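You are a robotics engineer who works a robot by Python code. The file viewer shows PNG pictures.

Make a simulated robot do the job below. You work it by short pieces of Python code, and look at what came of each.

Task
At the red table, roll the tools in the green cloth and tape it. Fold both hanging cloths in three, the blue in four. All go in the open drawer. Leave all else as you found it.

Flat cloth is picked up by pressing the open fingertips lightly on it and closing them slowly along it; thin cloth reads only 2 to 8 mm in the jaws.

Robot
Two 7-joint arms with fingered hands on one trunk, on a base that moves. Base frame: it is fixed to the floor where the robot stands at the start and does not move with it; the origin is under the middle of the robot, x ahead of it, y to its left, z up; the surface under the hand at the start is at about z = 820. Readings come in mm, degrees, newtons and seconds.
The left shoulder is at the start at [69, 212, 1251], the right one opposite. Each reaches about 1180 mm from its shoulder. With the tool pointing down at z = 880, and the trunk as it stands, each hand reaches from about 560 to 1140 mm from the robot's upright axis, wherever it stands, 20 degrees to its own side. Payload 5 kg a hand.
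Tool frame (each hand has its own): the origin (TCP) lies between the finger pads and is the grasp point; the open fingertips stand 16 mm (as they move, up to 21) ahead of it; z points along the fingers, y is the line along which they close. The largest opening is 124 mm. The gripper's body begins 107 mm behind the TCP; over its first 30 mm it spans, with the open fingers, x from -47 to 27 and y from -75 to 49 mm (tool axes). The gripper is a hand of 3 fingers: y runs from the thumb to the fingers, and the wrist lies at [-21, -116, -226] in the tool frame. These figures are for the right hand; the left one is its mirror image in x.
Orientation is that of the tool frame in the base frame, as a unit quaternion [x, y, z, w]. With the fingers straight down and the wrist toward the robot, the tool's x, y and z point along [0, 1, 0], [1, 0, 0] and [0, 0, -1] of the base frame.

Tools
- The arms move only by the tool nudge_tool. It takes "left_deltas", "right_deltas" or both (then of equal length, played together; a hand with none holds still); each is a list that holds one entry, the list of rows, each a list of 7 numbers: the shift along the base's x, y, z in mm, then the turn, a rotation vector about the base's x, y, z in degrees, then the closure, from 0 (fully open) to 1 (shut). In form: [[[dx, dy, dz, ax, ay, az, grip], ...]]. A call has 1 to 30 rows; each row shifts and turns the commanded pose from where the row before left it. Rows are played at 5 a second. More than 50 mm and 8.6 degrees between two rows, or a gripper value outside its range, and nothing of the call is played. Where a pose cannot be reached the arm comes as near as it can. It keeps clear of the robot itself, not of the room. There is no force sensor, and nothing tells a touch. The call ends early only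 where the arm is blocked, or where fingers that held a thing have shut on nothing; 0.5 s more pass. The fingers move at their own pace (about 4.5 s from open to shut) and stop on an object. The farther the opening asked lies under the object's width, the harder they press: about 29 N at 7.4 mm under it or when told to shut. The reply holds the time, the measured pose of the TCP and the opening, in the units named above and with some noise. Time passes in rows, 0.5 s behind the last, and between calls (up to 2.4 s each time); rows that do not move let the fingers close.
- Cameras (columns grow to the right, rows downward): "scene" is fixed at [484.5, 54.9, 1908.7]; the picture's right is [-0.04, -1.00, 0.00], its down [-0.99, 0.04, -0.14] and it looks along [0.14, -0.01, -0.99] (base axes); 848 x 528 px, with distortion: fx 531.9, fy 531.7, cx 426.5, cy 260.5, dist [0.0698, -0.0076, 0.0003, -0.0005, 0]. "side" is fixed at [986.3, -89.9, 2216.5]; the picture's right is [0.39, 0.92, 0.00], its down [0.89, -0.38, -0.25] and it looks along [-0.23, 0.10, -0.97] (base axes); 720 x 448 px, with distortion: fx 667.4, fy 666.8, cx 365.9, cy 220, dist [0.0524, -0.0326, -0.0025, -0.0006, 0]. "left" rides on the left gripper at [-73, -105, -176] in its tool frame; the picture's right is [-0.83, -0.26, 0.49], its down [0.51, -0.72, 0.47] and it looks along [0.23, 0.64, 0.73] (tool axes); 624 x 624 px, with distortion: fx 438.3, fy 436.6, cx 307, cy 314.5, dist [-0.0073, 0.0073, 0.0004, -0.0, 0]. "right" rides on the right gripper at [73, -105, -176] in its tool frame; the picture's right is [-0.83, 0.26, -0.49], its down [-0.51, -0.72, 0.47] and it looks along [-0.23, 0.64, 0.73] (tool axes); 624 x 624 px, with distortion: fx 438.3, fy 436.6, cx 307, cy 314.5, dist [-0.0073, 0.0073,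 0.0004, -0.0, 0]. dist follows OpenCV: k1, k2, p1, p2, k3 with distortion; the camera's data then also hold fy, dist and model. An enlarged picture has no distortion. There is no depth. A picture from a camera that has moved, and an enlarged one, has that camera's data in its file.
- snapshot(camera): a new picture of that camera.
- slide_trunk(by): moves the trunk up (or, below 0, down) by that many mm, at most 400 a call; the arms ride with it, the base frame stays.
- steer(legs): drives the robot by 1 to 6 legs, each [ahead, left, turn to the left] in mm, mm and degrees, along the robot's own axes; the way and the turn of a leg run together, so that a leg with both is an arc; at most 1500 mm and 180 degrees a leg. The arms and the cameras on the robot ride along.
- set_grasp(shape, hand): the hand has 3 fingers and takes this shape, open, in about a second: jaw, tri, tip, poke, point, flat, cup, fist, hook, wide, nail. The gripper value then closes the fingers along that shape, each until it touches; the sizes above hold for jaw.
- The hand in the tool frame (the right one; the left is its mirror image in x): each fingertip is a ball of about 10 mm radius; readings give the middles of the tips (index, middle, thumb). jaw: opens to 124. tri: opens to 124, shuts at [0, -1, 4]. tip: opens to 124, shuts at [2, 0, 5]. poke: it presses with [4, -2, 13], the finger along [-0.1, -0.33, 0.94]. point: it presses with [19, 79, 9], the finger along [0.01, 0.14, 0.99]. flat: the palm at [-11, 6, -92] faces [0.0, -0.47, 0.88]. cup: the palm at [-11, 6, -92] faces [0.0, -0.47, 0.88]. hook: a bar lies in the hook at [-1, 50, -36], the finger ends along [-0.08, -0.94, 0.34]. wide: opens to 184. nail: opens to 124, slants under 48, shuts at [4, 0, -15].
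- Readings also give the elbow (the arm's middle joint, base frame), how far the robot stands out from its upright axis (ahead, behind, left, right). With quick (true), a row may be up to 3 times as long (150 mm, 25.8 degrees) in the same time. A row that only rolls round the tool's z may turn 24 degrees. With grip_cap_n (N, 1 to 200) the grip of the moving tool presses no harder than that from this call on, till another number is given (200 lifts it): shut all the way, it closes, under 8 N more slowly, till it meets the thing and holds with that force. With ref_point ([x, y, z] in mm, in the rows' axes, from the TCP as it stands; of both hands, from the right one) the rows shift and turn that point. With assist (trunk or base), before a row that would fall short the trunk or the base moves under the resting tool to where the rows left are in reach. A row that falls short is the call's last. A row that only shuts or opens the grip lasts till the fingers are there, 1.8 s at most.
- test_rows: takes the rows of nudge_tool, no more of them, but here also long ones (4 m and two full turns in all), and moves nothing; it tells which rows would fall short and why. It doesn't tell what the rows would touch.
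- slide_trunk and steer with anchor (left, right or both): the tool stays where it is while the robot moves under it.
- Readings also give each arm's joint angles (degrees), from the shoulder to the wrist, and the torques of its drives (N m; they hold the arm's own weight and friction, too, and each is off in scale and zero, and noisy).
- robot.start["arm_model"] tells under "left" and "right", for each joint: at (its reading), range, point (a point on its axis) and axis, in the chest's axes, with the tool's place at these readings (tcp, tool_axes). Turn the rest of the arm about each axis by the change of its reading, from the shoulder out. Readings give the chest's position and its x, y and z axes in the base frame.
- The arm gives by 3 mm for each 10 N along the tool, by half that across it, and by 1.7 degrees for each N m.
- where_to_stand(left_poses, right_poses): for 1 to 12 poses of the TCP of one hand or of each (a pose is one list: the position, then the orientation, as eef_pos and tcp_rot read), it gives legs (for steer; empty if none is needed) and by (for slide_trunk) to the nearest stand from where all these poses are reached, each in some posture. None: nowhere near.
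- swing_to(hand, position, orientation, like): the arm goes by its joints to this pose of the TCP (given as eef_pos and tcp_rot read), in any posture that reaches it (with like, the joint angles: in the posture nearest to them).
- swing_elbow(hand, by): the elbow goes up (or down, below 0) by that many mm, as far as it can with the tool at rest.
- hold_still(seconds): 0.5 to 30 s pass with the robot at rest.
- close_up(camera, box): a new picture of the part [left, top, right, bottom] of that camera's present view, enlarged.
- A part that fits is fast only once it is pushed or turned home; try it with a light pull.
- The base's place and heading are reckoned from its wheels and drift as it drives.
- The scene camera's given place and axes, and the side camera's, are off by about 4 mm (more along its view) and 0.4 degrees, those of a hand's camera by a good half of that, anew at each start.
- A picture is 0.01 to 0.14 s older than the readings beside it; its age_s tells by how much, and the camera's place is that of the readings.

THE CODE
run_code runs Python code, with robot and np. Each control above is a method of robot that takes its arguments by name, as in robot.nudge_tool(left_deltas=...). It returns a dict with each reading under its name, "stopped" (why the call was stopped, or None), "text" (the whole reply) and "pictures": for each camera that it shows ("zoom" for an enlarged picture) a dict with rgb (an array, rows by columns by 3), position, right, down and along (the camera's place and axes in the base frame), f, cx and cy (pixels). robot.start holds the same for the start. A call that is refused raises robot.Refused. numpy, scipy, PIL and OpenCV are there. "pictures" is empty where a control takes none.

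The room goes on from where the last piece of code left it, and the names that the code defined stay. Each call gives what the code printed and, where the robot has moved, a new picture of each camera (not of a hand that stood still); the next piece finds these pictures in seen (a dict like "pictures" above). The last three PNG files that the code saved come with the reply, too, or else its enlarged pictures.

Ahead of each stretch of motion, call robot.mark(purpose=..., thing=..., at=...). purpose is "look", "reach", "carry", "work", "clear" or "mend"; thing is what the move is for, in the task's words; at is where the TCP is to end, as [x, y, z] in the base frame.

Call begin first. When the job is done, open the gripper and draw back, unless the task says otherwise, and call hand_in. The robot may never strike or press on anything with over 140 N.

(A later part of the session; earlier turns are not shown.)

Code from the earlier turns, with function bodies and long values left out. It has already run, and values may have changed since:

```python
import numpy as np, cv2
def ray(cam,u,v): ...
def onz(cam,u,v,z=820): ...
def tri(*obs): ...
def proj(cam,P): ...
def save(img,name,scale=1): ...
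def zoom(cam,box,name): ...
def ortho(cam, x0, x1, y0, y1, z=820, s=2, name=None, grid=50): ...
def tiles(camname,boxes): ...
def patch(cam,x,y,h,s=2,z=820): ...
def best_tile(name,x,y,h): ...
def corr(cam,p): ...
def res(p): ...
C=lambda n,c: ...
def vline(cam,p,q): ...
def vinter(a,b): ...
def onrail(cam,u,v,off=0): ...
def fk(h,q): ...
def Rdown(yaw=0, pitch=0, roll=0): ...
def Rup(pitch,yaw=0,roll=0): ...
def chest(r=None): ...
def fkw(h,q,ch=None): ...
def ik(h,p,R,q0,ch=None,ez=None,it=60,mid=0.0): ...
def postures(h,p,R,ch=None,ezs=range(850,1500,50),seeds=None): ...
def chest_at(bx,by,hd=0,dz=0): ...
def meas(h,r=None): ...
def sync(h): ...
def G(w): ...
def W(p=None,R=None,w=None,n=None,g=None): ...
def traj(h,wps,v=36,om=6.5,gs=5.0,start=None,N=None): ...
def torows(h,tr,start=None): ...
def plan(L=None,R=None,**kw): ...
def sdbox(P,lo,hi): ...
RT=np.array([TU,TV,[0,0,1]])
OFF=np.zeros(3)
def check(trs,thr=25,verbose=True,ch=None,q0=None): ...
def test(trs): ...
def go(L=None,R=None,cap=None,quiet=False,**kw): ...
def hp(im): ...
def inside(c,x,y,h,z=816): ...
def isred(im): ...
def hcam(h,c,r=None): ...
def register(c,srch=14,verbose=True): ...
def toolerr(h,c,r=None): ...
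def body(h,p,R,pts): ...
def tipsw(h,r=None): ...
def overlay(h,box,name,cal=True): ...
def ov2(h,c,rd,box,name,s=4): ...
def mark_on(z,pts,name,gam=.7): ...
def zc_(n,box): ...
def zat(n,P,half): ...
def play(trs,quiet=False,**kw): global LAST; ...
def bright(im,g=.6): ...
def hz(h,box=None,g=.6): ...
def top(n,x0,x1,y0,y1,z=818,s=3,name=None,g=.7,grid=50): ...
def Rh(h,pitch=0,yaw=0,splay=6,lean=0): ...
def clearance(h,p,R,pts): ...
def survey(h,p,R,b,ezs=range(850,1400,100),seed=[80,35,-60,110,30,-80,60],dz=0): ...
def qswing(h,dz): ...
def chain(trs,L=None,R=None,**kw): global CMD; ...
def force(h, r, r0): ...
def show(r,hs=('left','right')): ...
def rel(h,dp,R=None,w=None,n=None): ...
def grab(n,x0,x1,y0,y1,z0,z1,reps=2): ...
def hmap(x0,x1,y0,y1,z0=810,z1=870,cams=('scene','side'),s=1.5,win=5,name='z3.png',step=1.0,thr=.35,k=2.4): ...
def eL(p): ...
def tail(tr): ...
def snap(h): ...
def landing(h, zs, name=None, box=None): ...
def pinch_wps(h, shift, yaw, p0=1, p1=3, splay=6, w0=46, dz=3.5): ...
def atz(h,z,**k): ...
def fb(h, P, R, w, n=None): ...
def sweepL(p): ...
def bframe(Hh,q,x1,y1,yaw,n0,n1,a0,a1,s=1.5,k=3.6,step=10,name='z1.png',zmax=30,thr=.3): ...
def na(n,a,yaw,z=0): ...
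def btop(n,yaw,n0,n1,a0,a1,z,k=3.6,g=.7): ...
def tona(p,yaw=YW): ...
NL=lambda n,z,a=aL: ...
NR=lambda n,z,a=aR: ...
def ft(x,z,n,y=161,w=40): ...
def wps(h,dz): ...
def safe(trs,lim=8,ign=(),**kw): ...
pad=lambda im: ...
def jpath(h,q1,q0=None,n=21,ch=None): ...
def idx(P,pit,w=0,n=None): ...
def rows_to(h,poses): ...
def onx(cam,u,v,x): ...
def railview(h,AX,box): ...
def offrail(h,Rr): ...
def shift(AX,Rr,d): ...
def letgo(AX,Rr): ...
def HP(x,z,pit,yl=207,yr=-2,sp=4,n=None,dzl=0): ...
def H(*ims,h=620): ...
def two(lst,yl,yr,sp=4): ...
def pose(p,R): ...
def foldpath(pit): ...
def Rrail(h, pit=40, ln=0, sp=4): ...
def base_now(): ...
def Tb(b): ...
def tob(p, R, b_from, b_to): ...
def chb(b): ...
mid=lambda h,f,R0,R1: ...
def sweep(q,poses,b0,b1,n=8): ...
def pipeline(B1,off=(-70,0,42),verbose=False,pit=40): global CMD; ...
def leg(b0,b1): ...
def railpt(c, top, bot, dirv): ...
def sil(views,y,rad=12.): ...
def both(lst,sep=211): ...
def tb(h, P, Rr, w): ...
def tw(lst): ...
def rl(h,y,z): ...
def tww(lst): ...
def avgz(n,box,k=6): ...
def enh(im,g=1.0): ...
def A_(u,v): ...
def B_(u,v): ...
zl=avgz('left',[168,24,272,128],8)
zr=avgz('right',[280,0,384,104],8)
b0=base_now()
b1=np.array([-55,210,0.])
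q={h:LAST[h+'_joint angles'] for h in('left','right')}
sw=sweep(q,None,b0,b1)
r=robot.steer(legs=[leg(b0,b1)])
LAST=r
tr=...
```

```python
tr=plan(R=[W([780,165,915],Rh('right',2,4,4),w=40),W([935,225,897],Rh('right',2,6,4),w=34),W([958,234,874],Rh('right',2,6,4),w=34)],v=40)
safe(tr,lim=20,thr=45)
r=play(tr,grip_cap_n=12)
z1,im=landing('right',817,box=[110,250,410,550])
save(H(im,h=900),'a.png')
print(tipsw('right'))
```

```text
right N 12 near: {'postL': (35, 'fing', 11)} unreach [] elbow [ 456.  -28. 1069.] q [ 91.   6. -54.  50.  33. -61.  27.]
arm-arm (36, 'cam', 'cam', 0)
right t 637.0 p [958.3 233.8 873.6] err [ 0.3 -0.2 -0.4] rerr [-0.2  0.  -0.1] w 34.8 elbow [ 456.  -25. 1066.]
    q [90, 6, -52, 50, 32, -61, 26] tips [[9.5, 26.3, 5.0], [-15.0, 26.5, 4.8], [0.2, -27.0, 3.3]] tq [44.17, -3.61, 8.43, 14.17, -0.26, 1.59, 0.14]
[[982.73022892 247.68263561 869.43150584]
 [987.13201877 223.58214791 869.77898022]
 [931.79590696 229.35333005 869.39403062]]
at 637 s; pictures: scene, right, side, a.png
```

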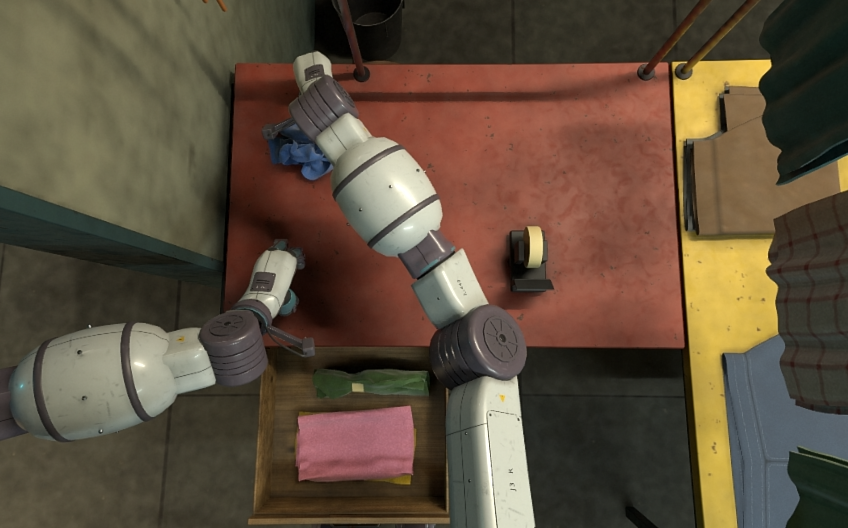

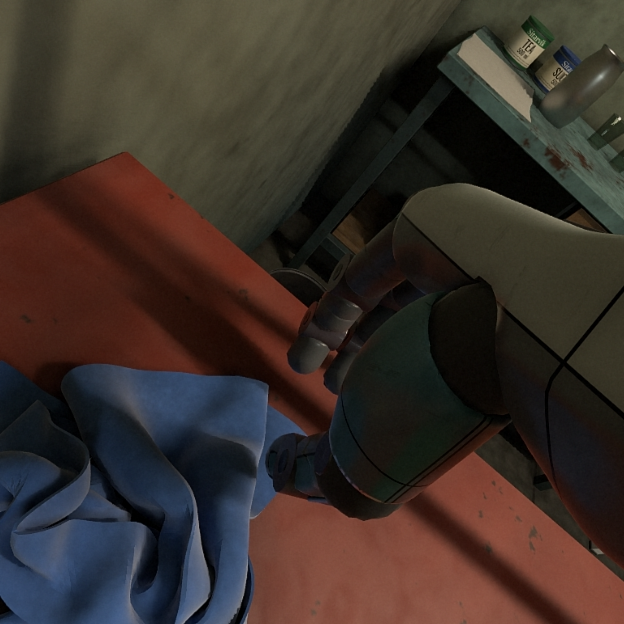

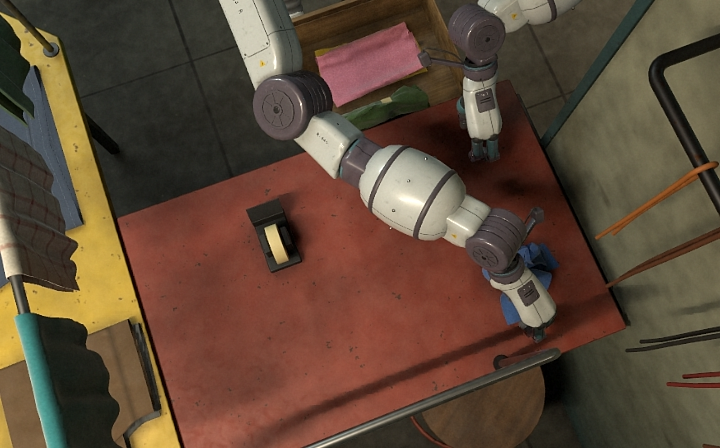

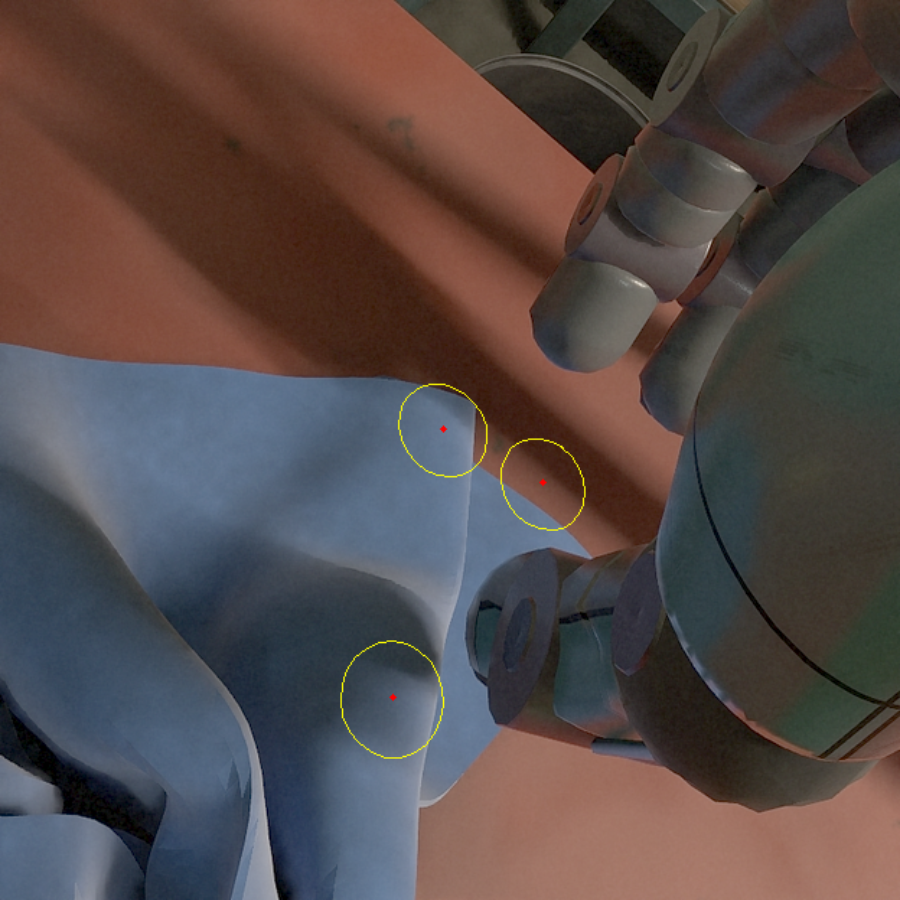

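```python
k=z1['rgb'].shape[0]/900
for zz in (826,829,832,835):print('B',zz,onz(z1,475*k,400*k,zz).round(1))
for zz in (816,819,822):print('Ahem',zz,onz(z1,480*k,467*k,zz).round(1),onz(z1,590*k,555*k,zz).round(1),'right hem',onz(z1,500*k,730*k,zz).round(1))
for zz in (825,830,835):print('lip',zz,onz(z1,430*k,803*k,zz).round(1),'B2',onz(z1,450*k,610*k,zz).round(1))
c=hcam('right',snap('right'))
print('table corner',[onz(c,126,151,zz).round(1) for zz in(814,818)])
a=zc_('scene',[215,50,275,90]);save(a['rgb'],'b.png')
zs_=zc_('side',[490,270,570,350]);save(bright(zs_['rgb'],.6),'c.png')
```

```text
B 826 [987.  246.8 826. ]
B 829 [984.9 247.3 829. ]
B 832 [982.9 247.9 832. ]
B 835 [980.8 248.4 835. ]
Ahem 816 [981.5 236.7 816. ] [980.8 207.  816. ] right hem [939.2 208.1 816. ]
Ahem 819 [979.6 237.4 819. ] [978.9 208.1 819. ] right hem [937.9 209.1 819. ]
Ahem 822 [977.7 238.  822. ] [977.  209.1 822. ] right hem [936.5 210.1 822. ]
lip 825 [917.8 216.7 825. ] B2 [947.8 229.9 825. ]
lip 830 [915.9 218.3 830. ] B2 [945.3 231.2 830. ]
lip 835 [914.1 219.8 835. ] B2 [942.8 232.4 835. ]
table corner [array([1079.6,  424.6,  814. ]), array([1075.4,  422.2,  818. ])]
at 637 s; pictures: b.png, c.png
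```

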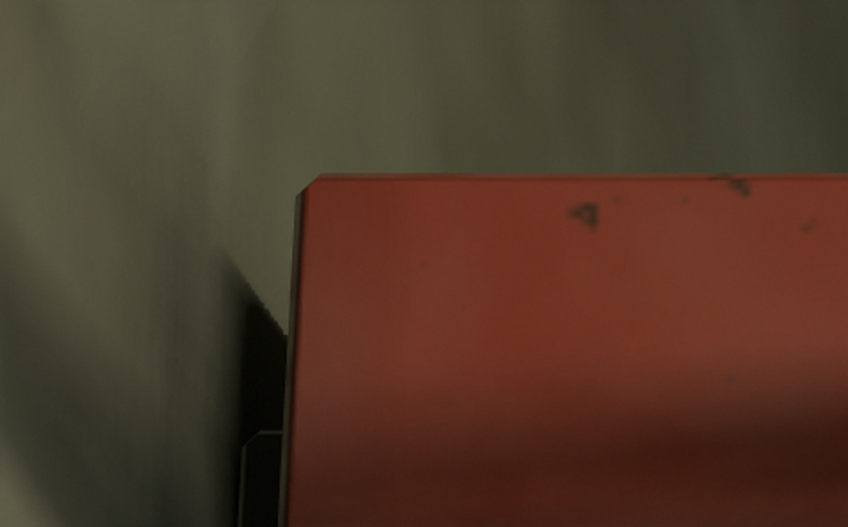

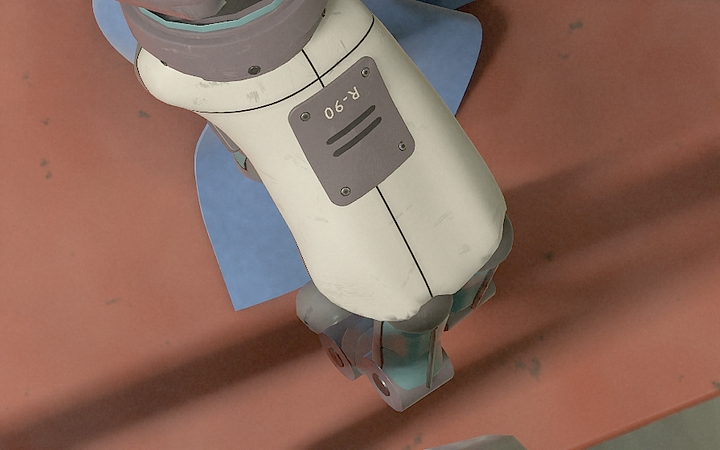

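```python
OFF=np.array([2.,-18,0])
tr=plan(R=[W([949,220.5,848],Rh('right',2,0,4),w=36),W([948,220.5,830],Rh('right',2,0,4),w=36,n=3)],v=25)
safe(tr,lim=15,thr=40,ign=('table',))
r=play(tr,grip_cap_n=12)
z1,im=hz('right',[170,290,390,510])
zs_=zc_('side',[490,270,570,350])
save(H(im,bright(zs_['rgb'],.6)[:,100:620],h=660),'a.png')
print(tipsw('right'))
```

```text
right N 6 near: {} unreach [] elbow [ 444.  -32. 1041.] q [ 87.   7. -53.  52.  27. -61.  34.]
arm-arm (116, 'palm', 'fore', 5)
right t 638.6 p [948.3 221.1 834.8] err [0.3 0.6 4.8] rerr [-0.1  0.2 -0. ] w 35.6 elbow [ 446.  -32. 1046.]
    q [88, 7, -54, 52, 27, -61, 34] tips [[9.5, 26.3, 5.0], [-14.9, 28.2, 4.5], [-1.1, -27.8, 2.8]] tq [36.99, -2.65, 6.29, 9.98, 0.1, 0.53, 0.03]
[[974.02255451 232.39098816 830.58054793]
 [977.59024216 208.18222988 831.23448044]
 [920.74369654 218.0712166  831.14396241]]
at 639 s; pictures: scene, right, side, a.png
```

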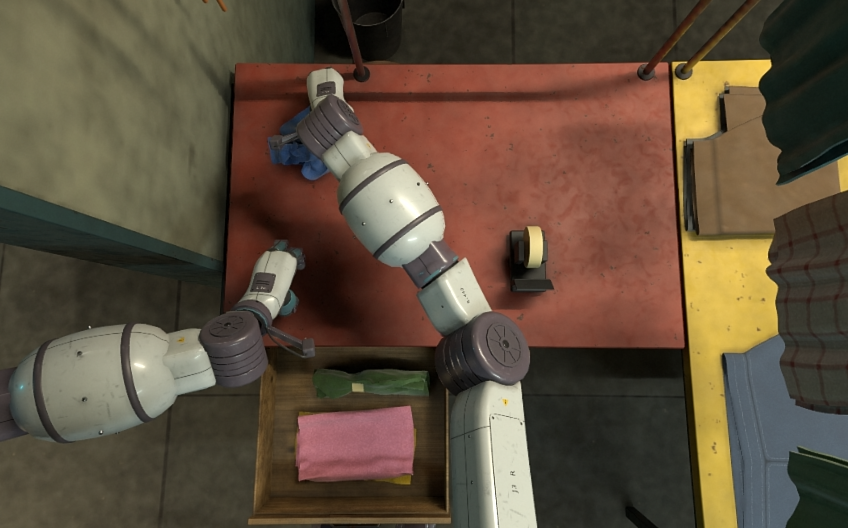

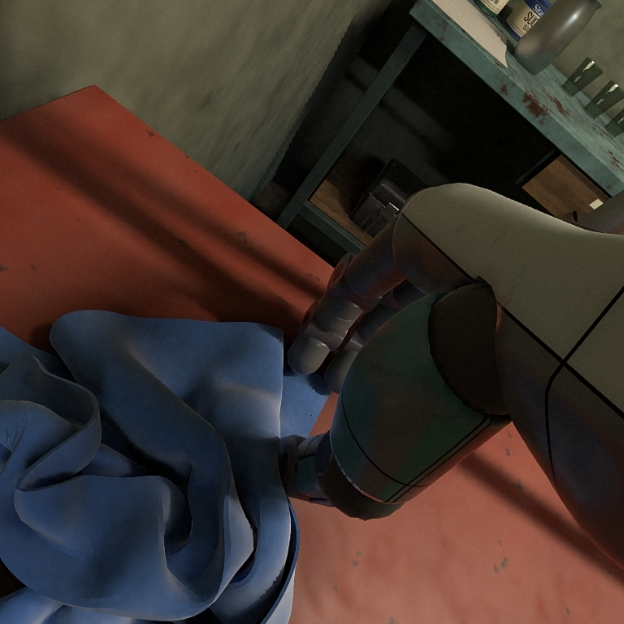

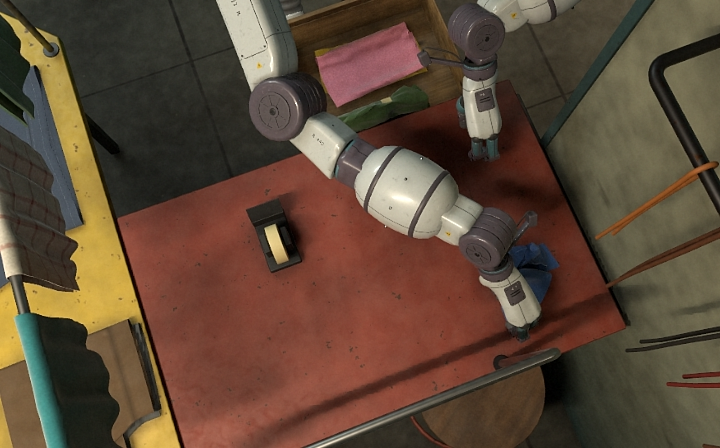

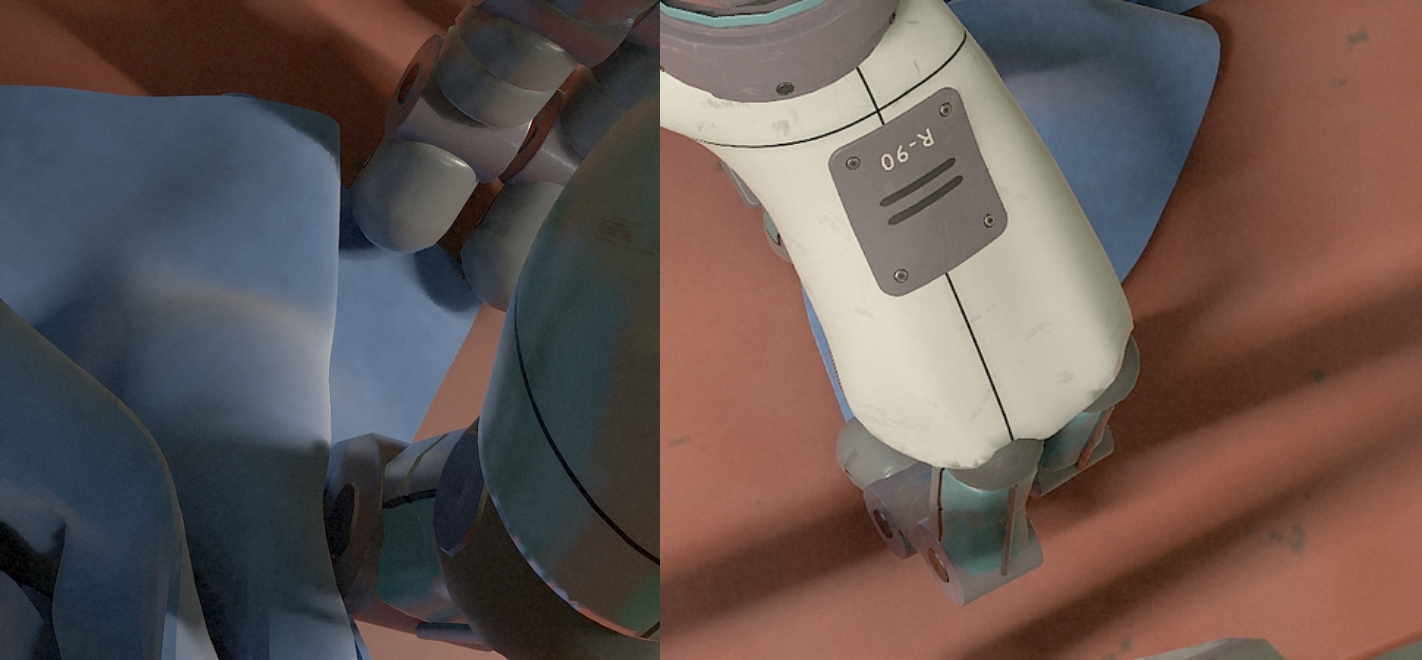

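```python
robot.mark(purpose='reach',thing='blue cloth: pinch the corner',at=[944,220,832])
tr=plan(R=[W([948,220.5,832.5],Rh('right',2,0,4),w=33,n=1),W([944,220.5,831.5],Rh('right',2,0,4),w=0,n=8),W(n=2)])
r=play(tr,grip_cap_n=12)
z1,im=hz('right',[170,290,390,510])
zs_=zc_('side',[490,270,570,350])
save(H(im,bright(zs_['rgb'],.6)[:,100:620],h=660),'a.png')
```

```text
right t 641.6 p [944.1 220.8 832.1] err [0.1 0.3 0.6] rerr [-0.1 -0.1 -0. ] w 6.5 elbow [ 443.  -37. 1040.]
    q [87, 7, -54, 53, 27, -62, 35] tips [[7.9, 9.0, 3.1], [-14.9, 7.2, 2.6], [0.3, -5.1, -0.5]] tq [40.65, -3.06, 8.08, 13.37, -0.15, 1.13, 0.17]
at 642 s; pictures: scene, right, side, a.png
```

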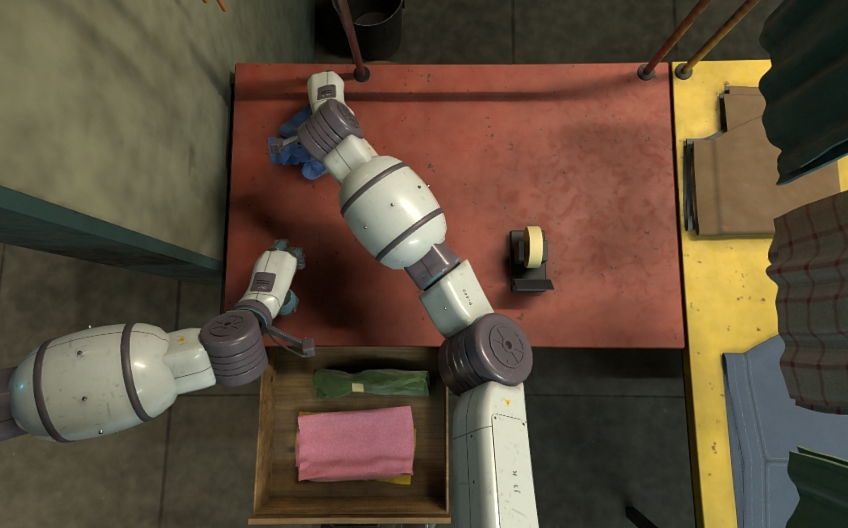

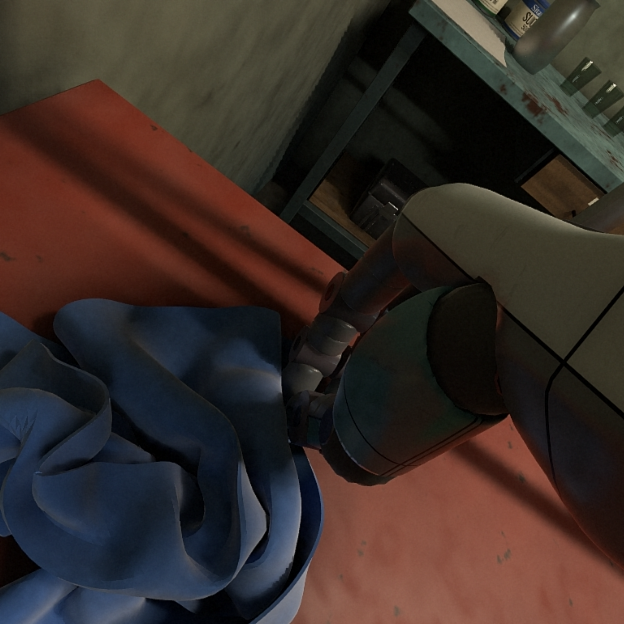

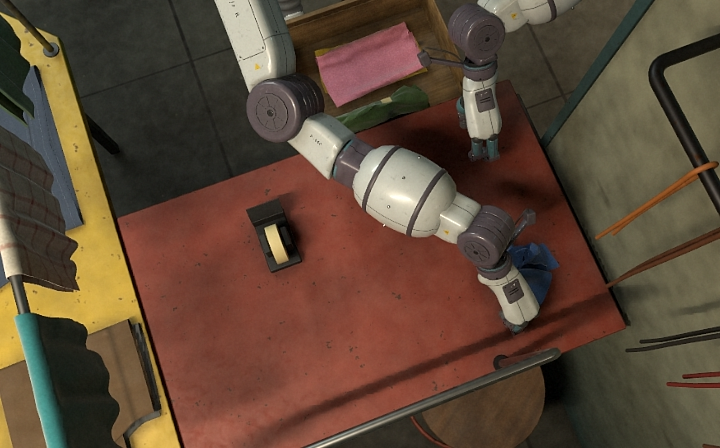

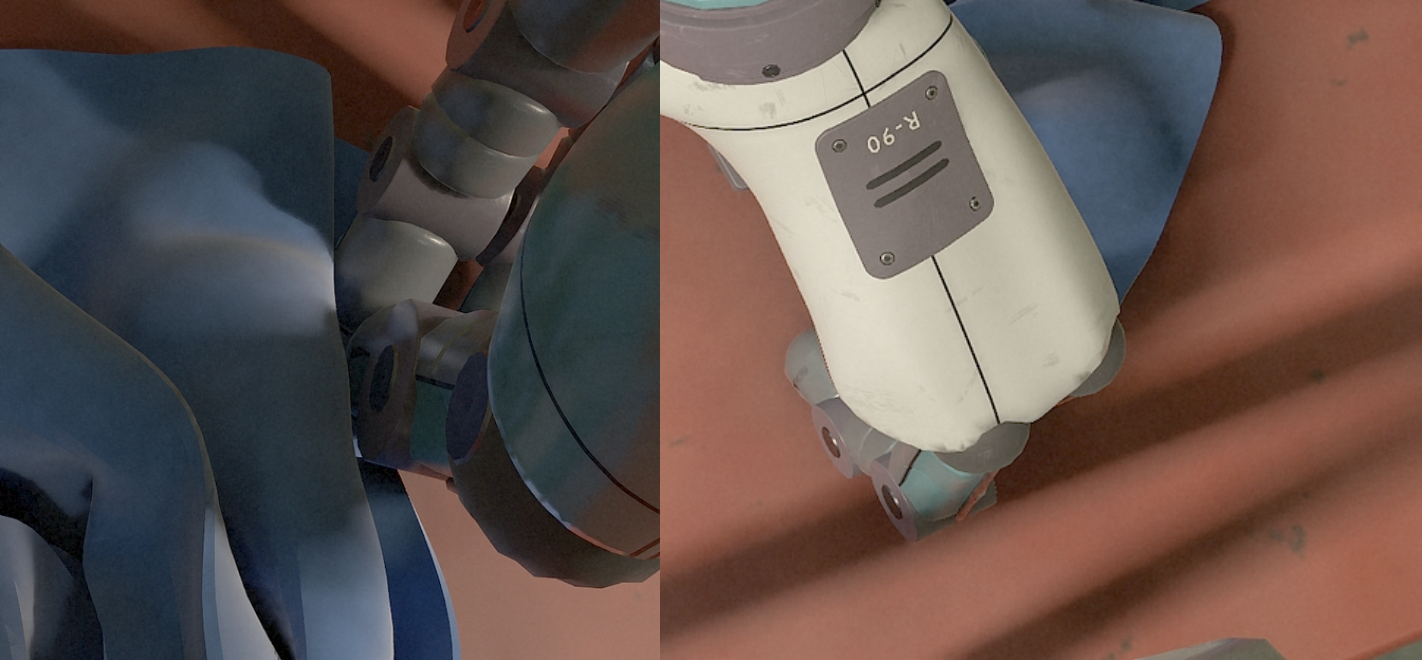

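```python
robot.mark(purpose='work',thing='blue cloth: draw it out by a corner',at=[780,20,1000])
tr=plan(R=[W([940,200,842]),W([925,150,880],Rh('right',4,0,4))],v=22)
safe(tr,lim=15,thr=40,ign=('table',))
r=play(tr,grip_cap_n=12)
z1,im=hz('right',[120,250,400,530])
zs_=zc_('side',[450,230,570,350])
save(H(im,bright(zs_['rgb'],.6)[:,100:620],h=660),'a.png')
```

```text
right N 6 near: {'postL': (39, 'fing', 2)} unreach [] elbow [ 426. -116. 1035.] q [ 85.  17. -52.  67.  29. -67.  35.]
arm-arm (123, 'palm', 'fore', 0)
right t 643.0 p [927.6 158.  872.5] err [ 2.6  8.  -7.5] rerr [-0.2  0.3 -0. ] w 0.0 elbow [ 429. -108. 1035.]
    q [86, 16, -53, 66, 29, -66, 35] tips [[7.8, 7.3, 5.0], [-15.5, 4.2, 4.1], [-2.3, -5.2, 2.5]] tq [42.92, -0.91, 10.88, 13.34, -0.42, 1.28, 0.18]
STOPPED stopped in row 6 (right hand): the held thing left the tool; the commanded pose is now the measured one ['stopped in row 6 (right hand): the held thing left the tool; the commanded pose is now the measured one']
at 643 s; pictures: scene, right, side, a.png
```

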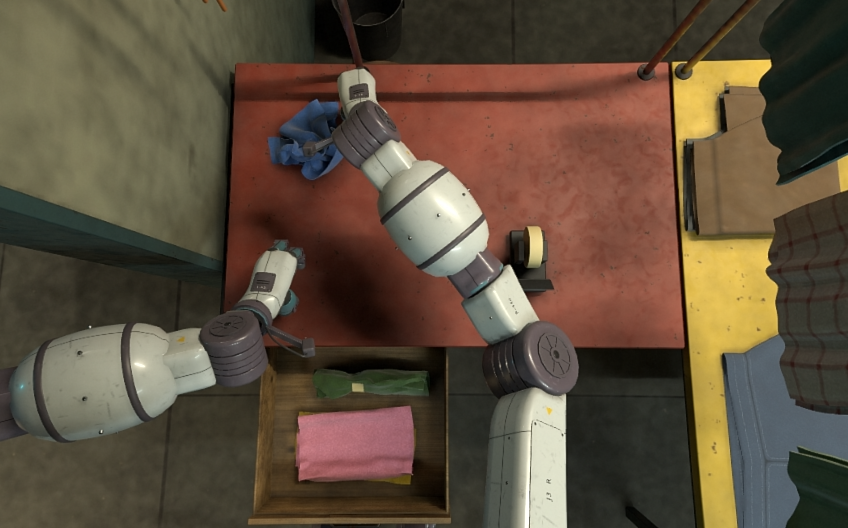

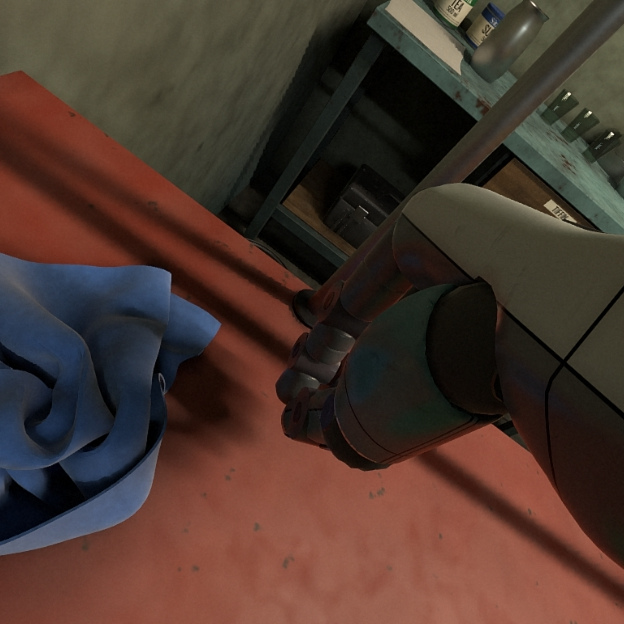

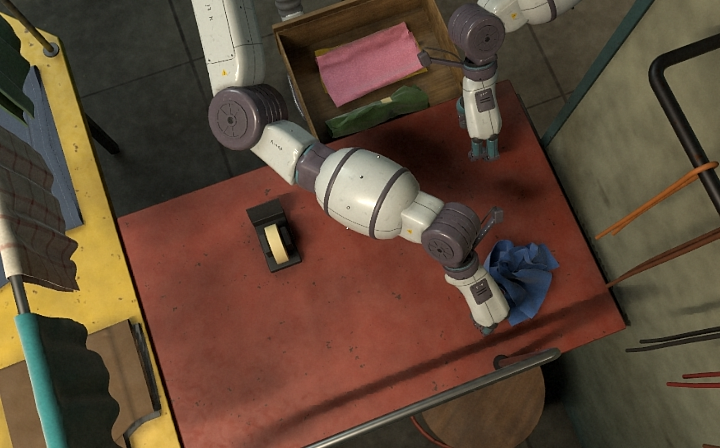

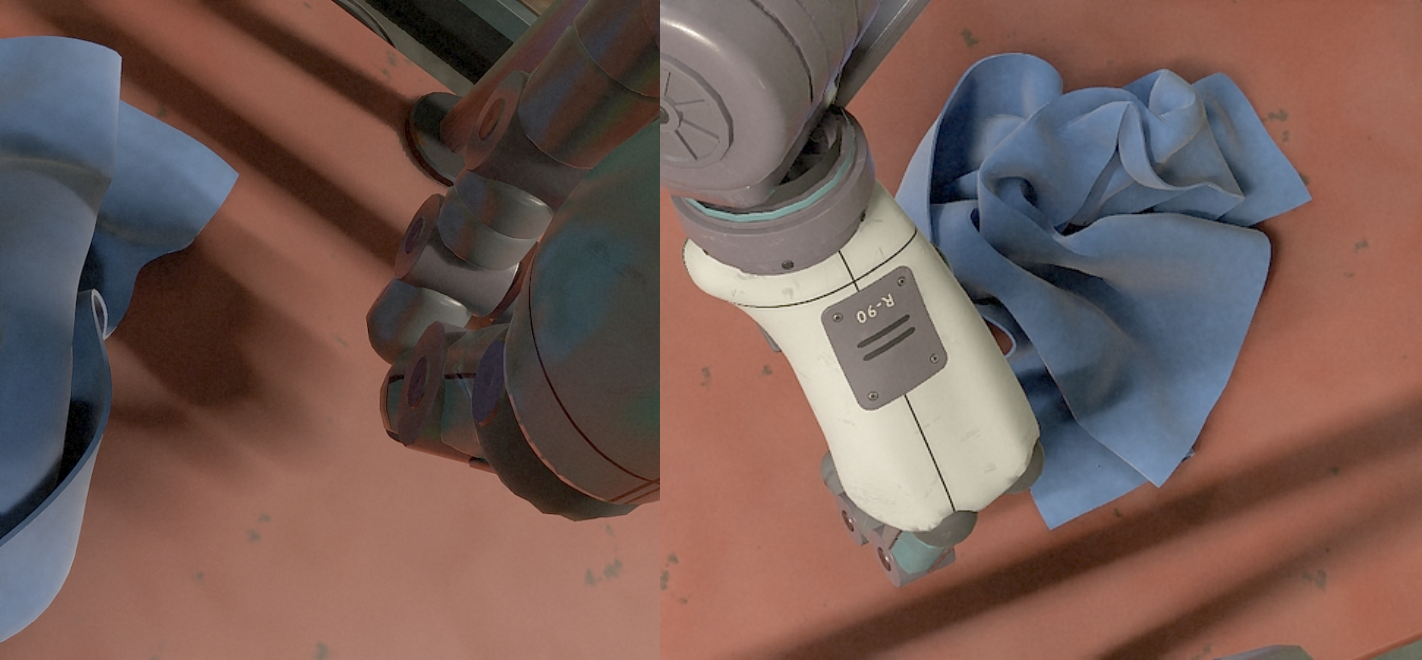

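```python
zl=avgz('left',[195,105,335,245],5)
zb=avgz('side',[490,234,566,310],5)
save(H(enh(zl['rgb'],.8),enh(zb['rgb'],.8)[:,100:620],h=700),'a.png')
za=avgz('scene',[262,110,330,178],5)
save(enh(za['rgb'],.8),'b.png',1.6)
```

```text
at 643 s; pictures: a.png, b.png
```

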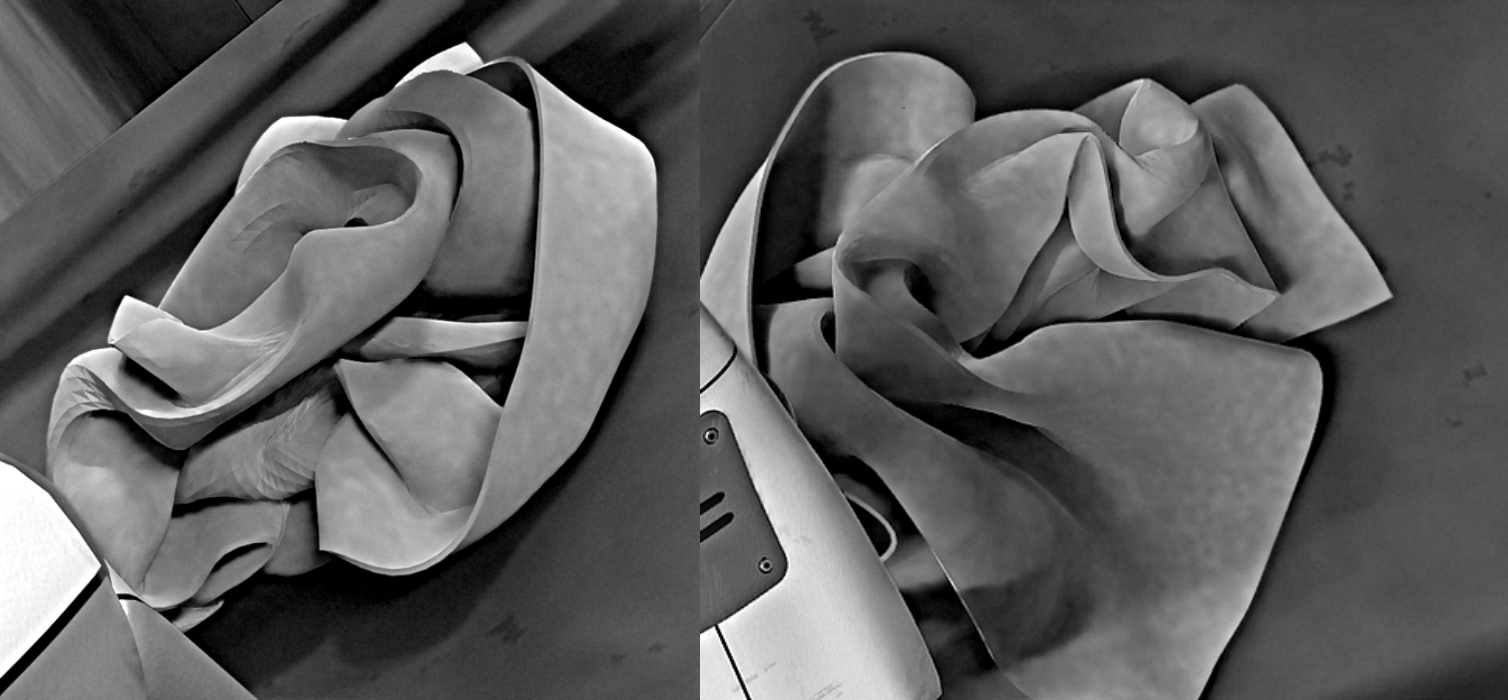

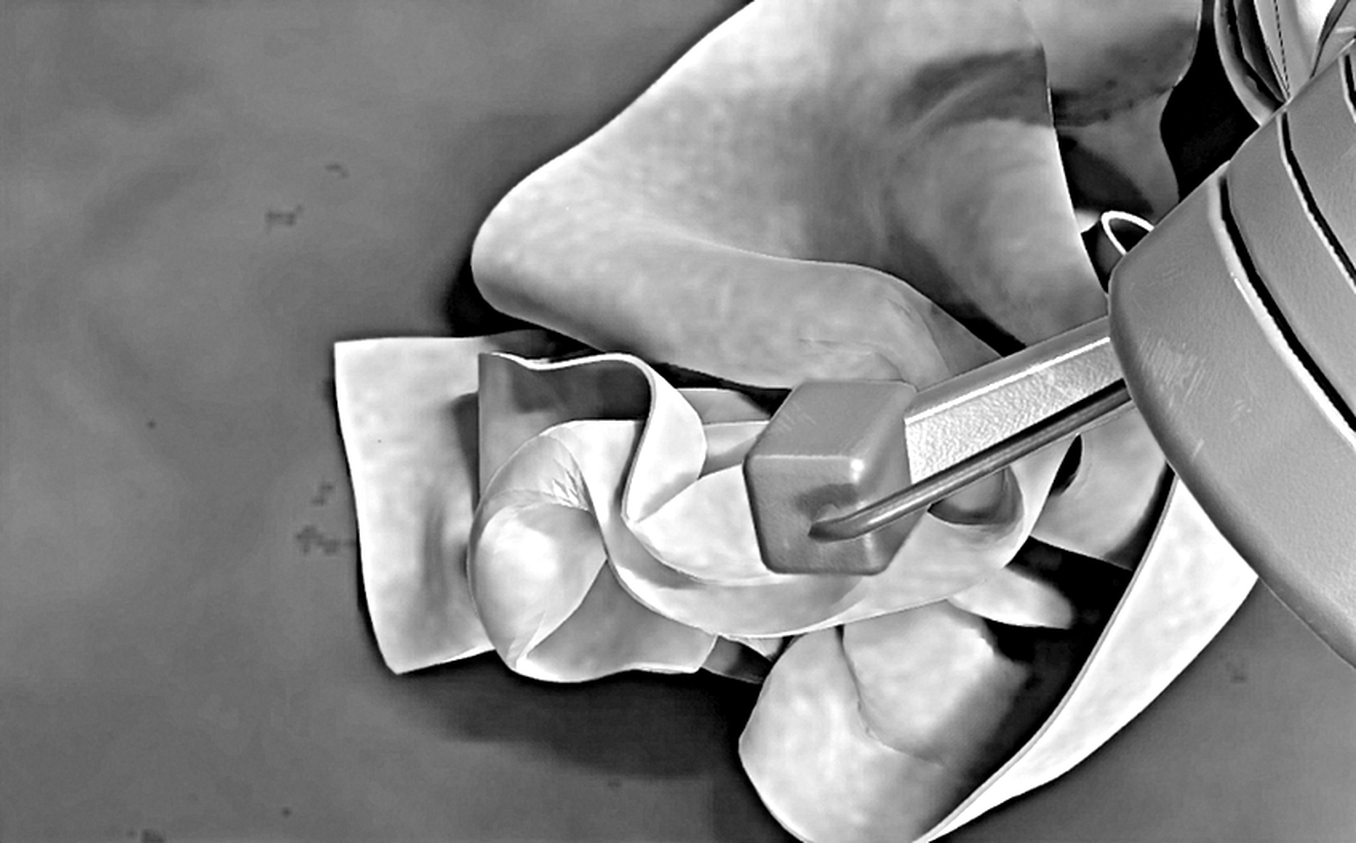

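```python
zb=avgz('side',[470,230,530,290],4)
zl=avgz('left',[250,120,340,230],4)
save(H(bright(zl['rgb'],.6),bright(zb['rgb'],.6),h=624),'a.png')
print(zl['rgb'].shape,zb['rgb'].shape)
a=top('scene',790,900,210,330,z=835,s=5,g=.6,grid=25)
b=top('side',790,900,210,330,z=835,s=5,g=.6,grid=25)
save(H(a,b,h=550),'b.png')
```

```text
(624, 624, 3) (450, 720, 3)
at 643 s; pictures: a.png, b.png
```

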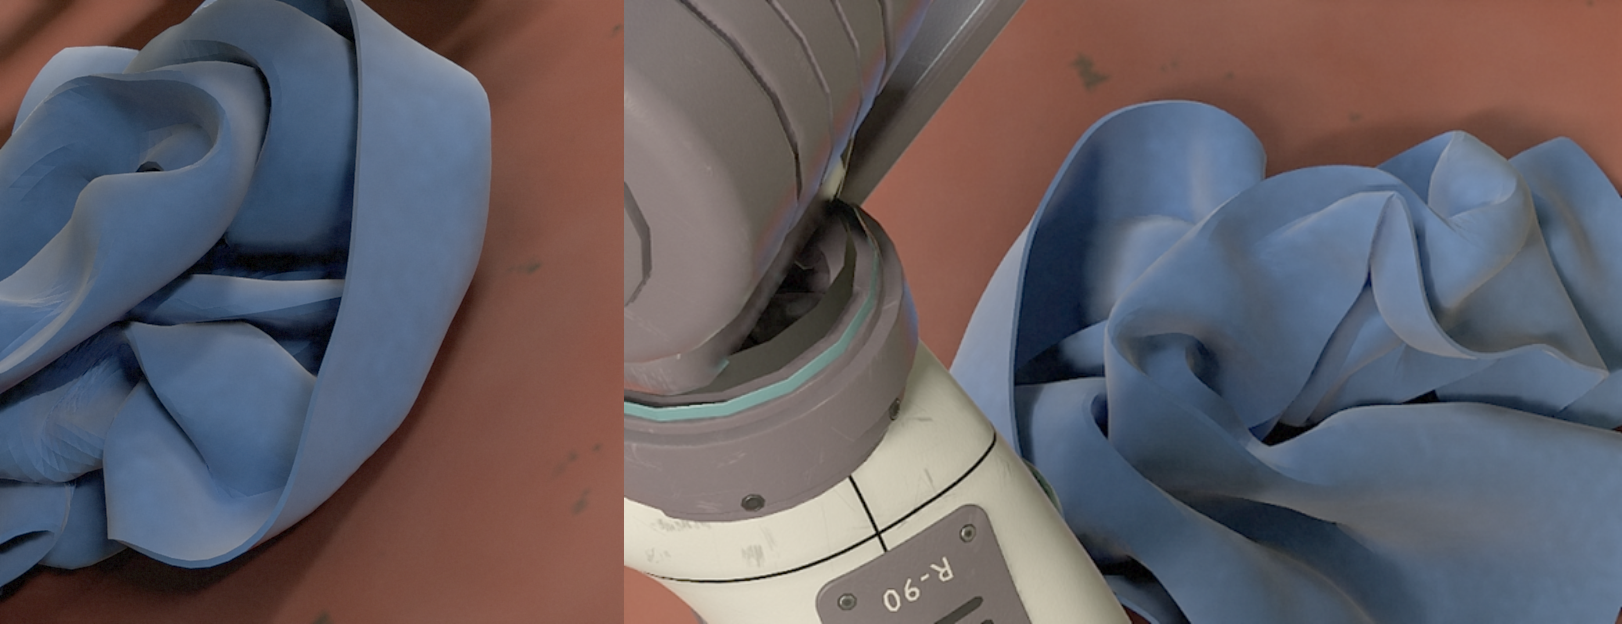

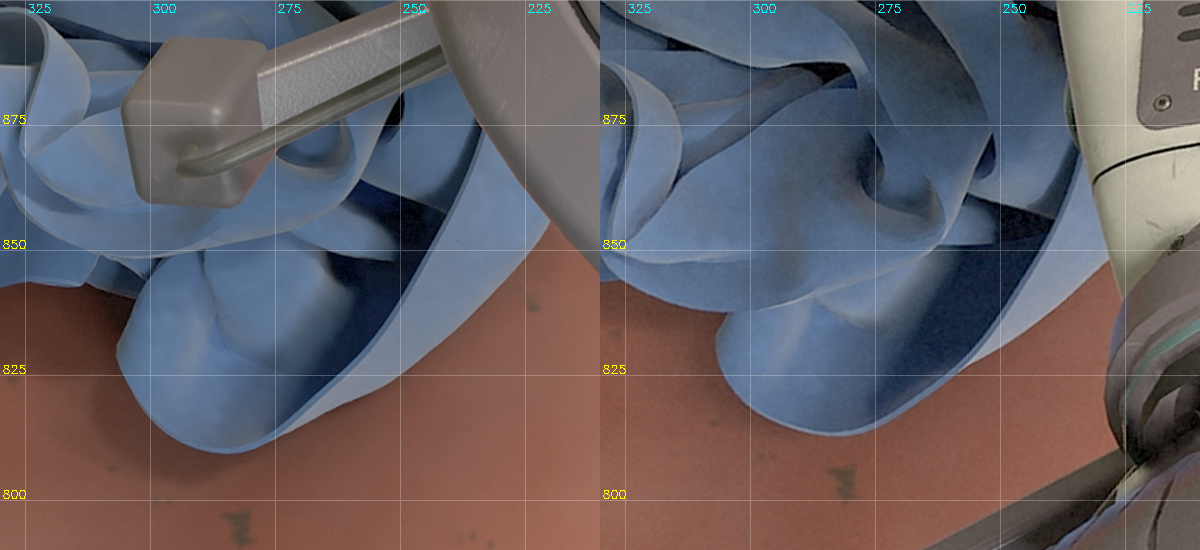

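```python
robot.mark(purpose='mend',thing='blue cloth: take the standing hem',at=[826,234,837])
Rb=Rh('right',0,41,4)
tr=plan(R=[W([860,170,885],Rh('right',2,22,4),w=14),W([822,228,878],Rb,w=24)],v=30)
safe(tr,lim=15,thr=40)
r=play(tr,grip_cap_n=12)
z1,im=landing('right',830,box=[130,270,410,550])
save(H(im,h=900),'a.png')
print(tipsw('right'))
```

```text
right N 8 near: {} unreach [] elbow [ 415. -143. 1029.] q [ 84.  20. -55.  76.  56. -65.  -2.]
arm-arm (104, 'palm', 'cam', 7)
right t 645.4 p [821.8 228.5 878. ] err [-0.2  0.5  0. ] rerr [-0.1 -0.2  0.1] w 22.1 elbow [ 414. -142. 1028.]
    q [84, 20, -55, 77, 56, -65, -3] tips [[8.1, 22.0, 4.9], [-15.9, 22.0, 5.7], [0.6, -23.1, 5.1]] tq [39.3, 0.99, 12.48, 11.57, 0.36, 1.5, 0.09]
[[831.61803974 249.78972816 873.1037187 ]
 [848.61437946 232.84102494 872.39245537]
 [805.08207069 212.55957683 872.8625153 ]]
at 645 s; pictures: scene, right, side, a.png
```

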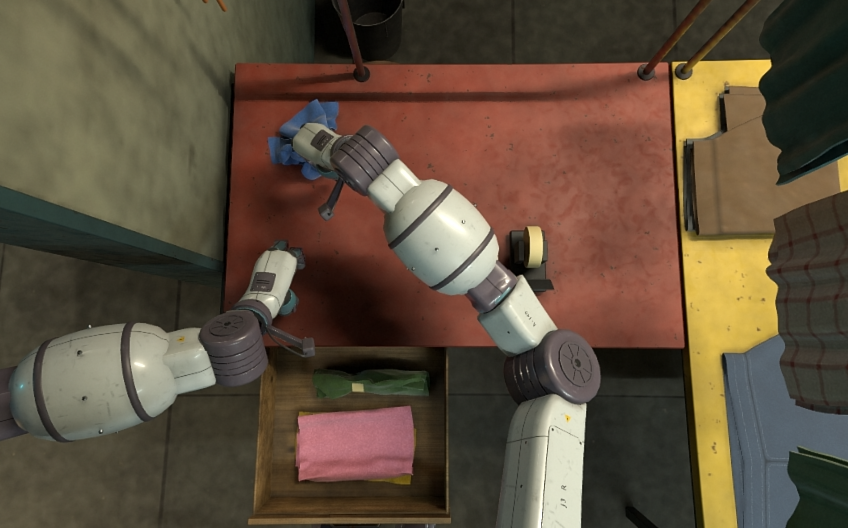

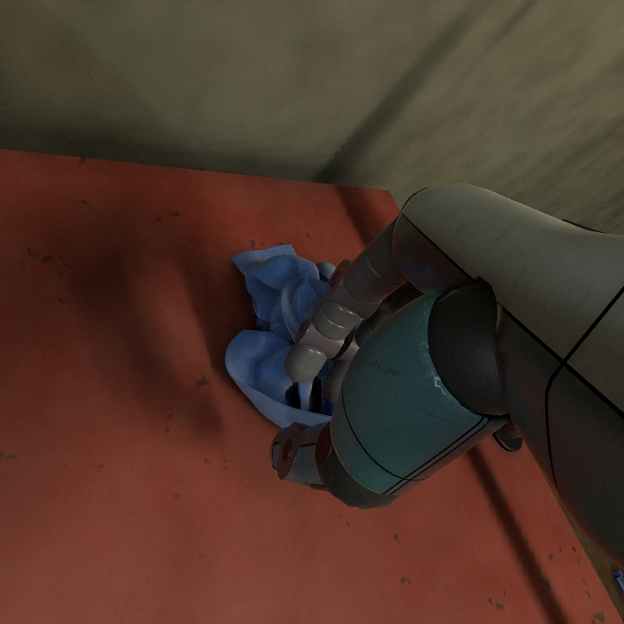

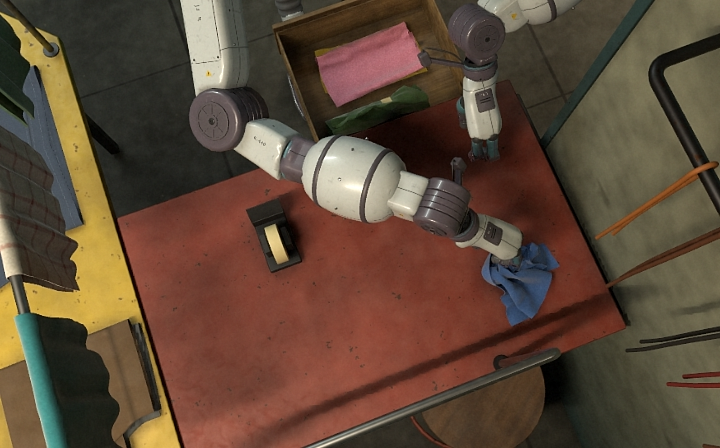

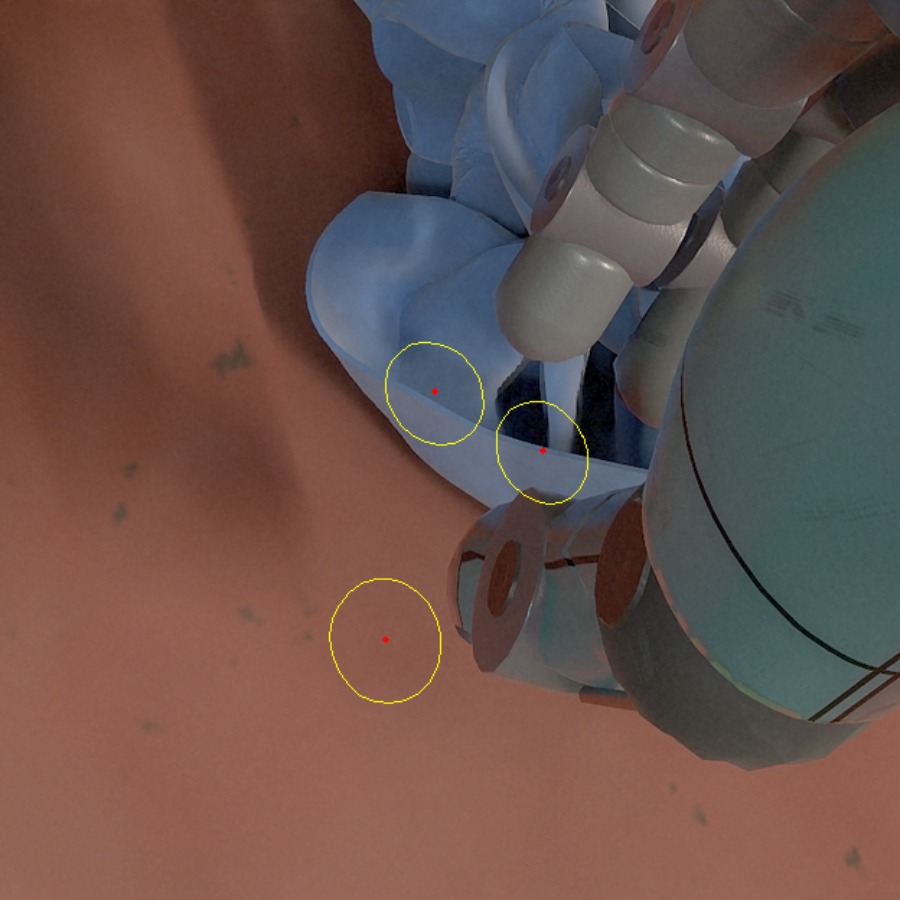

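```python
k=z1['rgb'].shape[0]/900
for (u,v,zz) in ((350,350,832),(440,402,838),(500,435,841),(550,452,844),(645,470,849)):
    print(onz(z1,u*k,v*k,zz).round(1),onz(z1,u*k,v*k,zz+4).round(1))
print('speck',onz(z1,232*k,358*k,819).round(1),onz(z1,232*k,358*k,815).round(1))
```

```text
[817.3 261.3 832. ] [815.1 260.2 836. ]
[827.  246.1 838. ] [824.6 245.3 842. ]
[834.1 236.6 841. ] [831.5 236.  845. ]
[840.5 230.4 844. ] [837.7 229.9 848. ]
[854.5 220.9 849. ] [851.4 220.6 853. ]
speck [801.4 269.  819. ] [803.2 270.2 815. ]
at 645 s; pictures: none, as the robot has not moved
```

```python
tr=plan(R=[W([819,236.5,855],Rb,w=24,n=2),W([819,236.5,837],Rb,w=24,n=2.5),W([821.5,239,837],Rb,w=0,n=6),W(n=1.5)],v=25)
safe(tr,lim=15,thr=40,ign=('table',))
r=play(tr,grip_cap_n=12)
robot.mark(purpose='work',thing='blue cloth: lift it to let it hang free',at=[720,130,1190])
tr=plan(R=[W([812,228,890],Rh('right',0,38,4))],v=22)
safe(tr,lim=15,thr=40,ign=('table',))
r=play(tr,grip_cap_n=12)
z1,im=hz('right',[150,270,410,530])
save(H(im,h=700),'a.png')
```

```text
right N 12 near: {} unreach [] elbow [ 409. -130. 1013.] q [ 82.  19. -56.  74.  55. -62.  -3.]
arm-arm (79, 'fing', 'cam', 11)
right t 649.2 p [821.  238.6 836.4] err [-0.5 -0.4 -0.6] rerr [ 0.  -0.3 -0. ] w 0.0 elbow [ 408. -131. 1011.]
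    q [82, 19, -55, 74, 54, -62, -4] tips [[8.2, 4.9, 6.0], [-15.7, 3.5, 4.5], [-1.4, -11.2, 5.3]] tq [40.22, 0.24, 11.71, 12.87, 0.47, 1.37, 0.19]
right N 5 near: {} unreach [] elbow [ 411. -148. 1027.] q [ 83.  21. -54.  80.  53. -67.   3.]
arm-arm (82, 'fing', 'cam', 0)
right t 650.6 p [810.8 227.6 889.7] err [-1.2 -0.4 -0.3] rerr [ 0.1  0.3 -0.1] w 0.0 elbow [ 412. -151. 1028.]
    q [84, 21, -55, 80, 54, -67, 3] tips [[8.2, 4.9, 6.0], [-15.4, 4.0, 5.1], [-1.4, -11.2, 5.3]] tq [39.17, 0.2, 12.37, 11.79, 0.32, 1.33, 0.19]
at 651 s; pictures: scene, right, side, a.png
```

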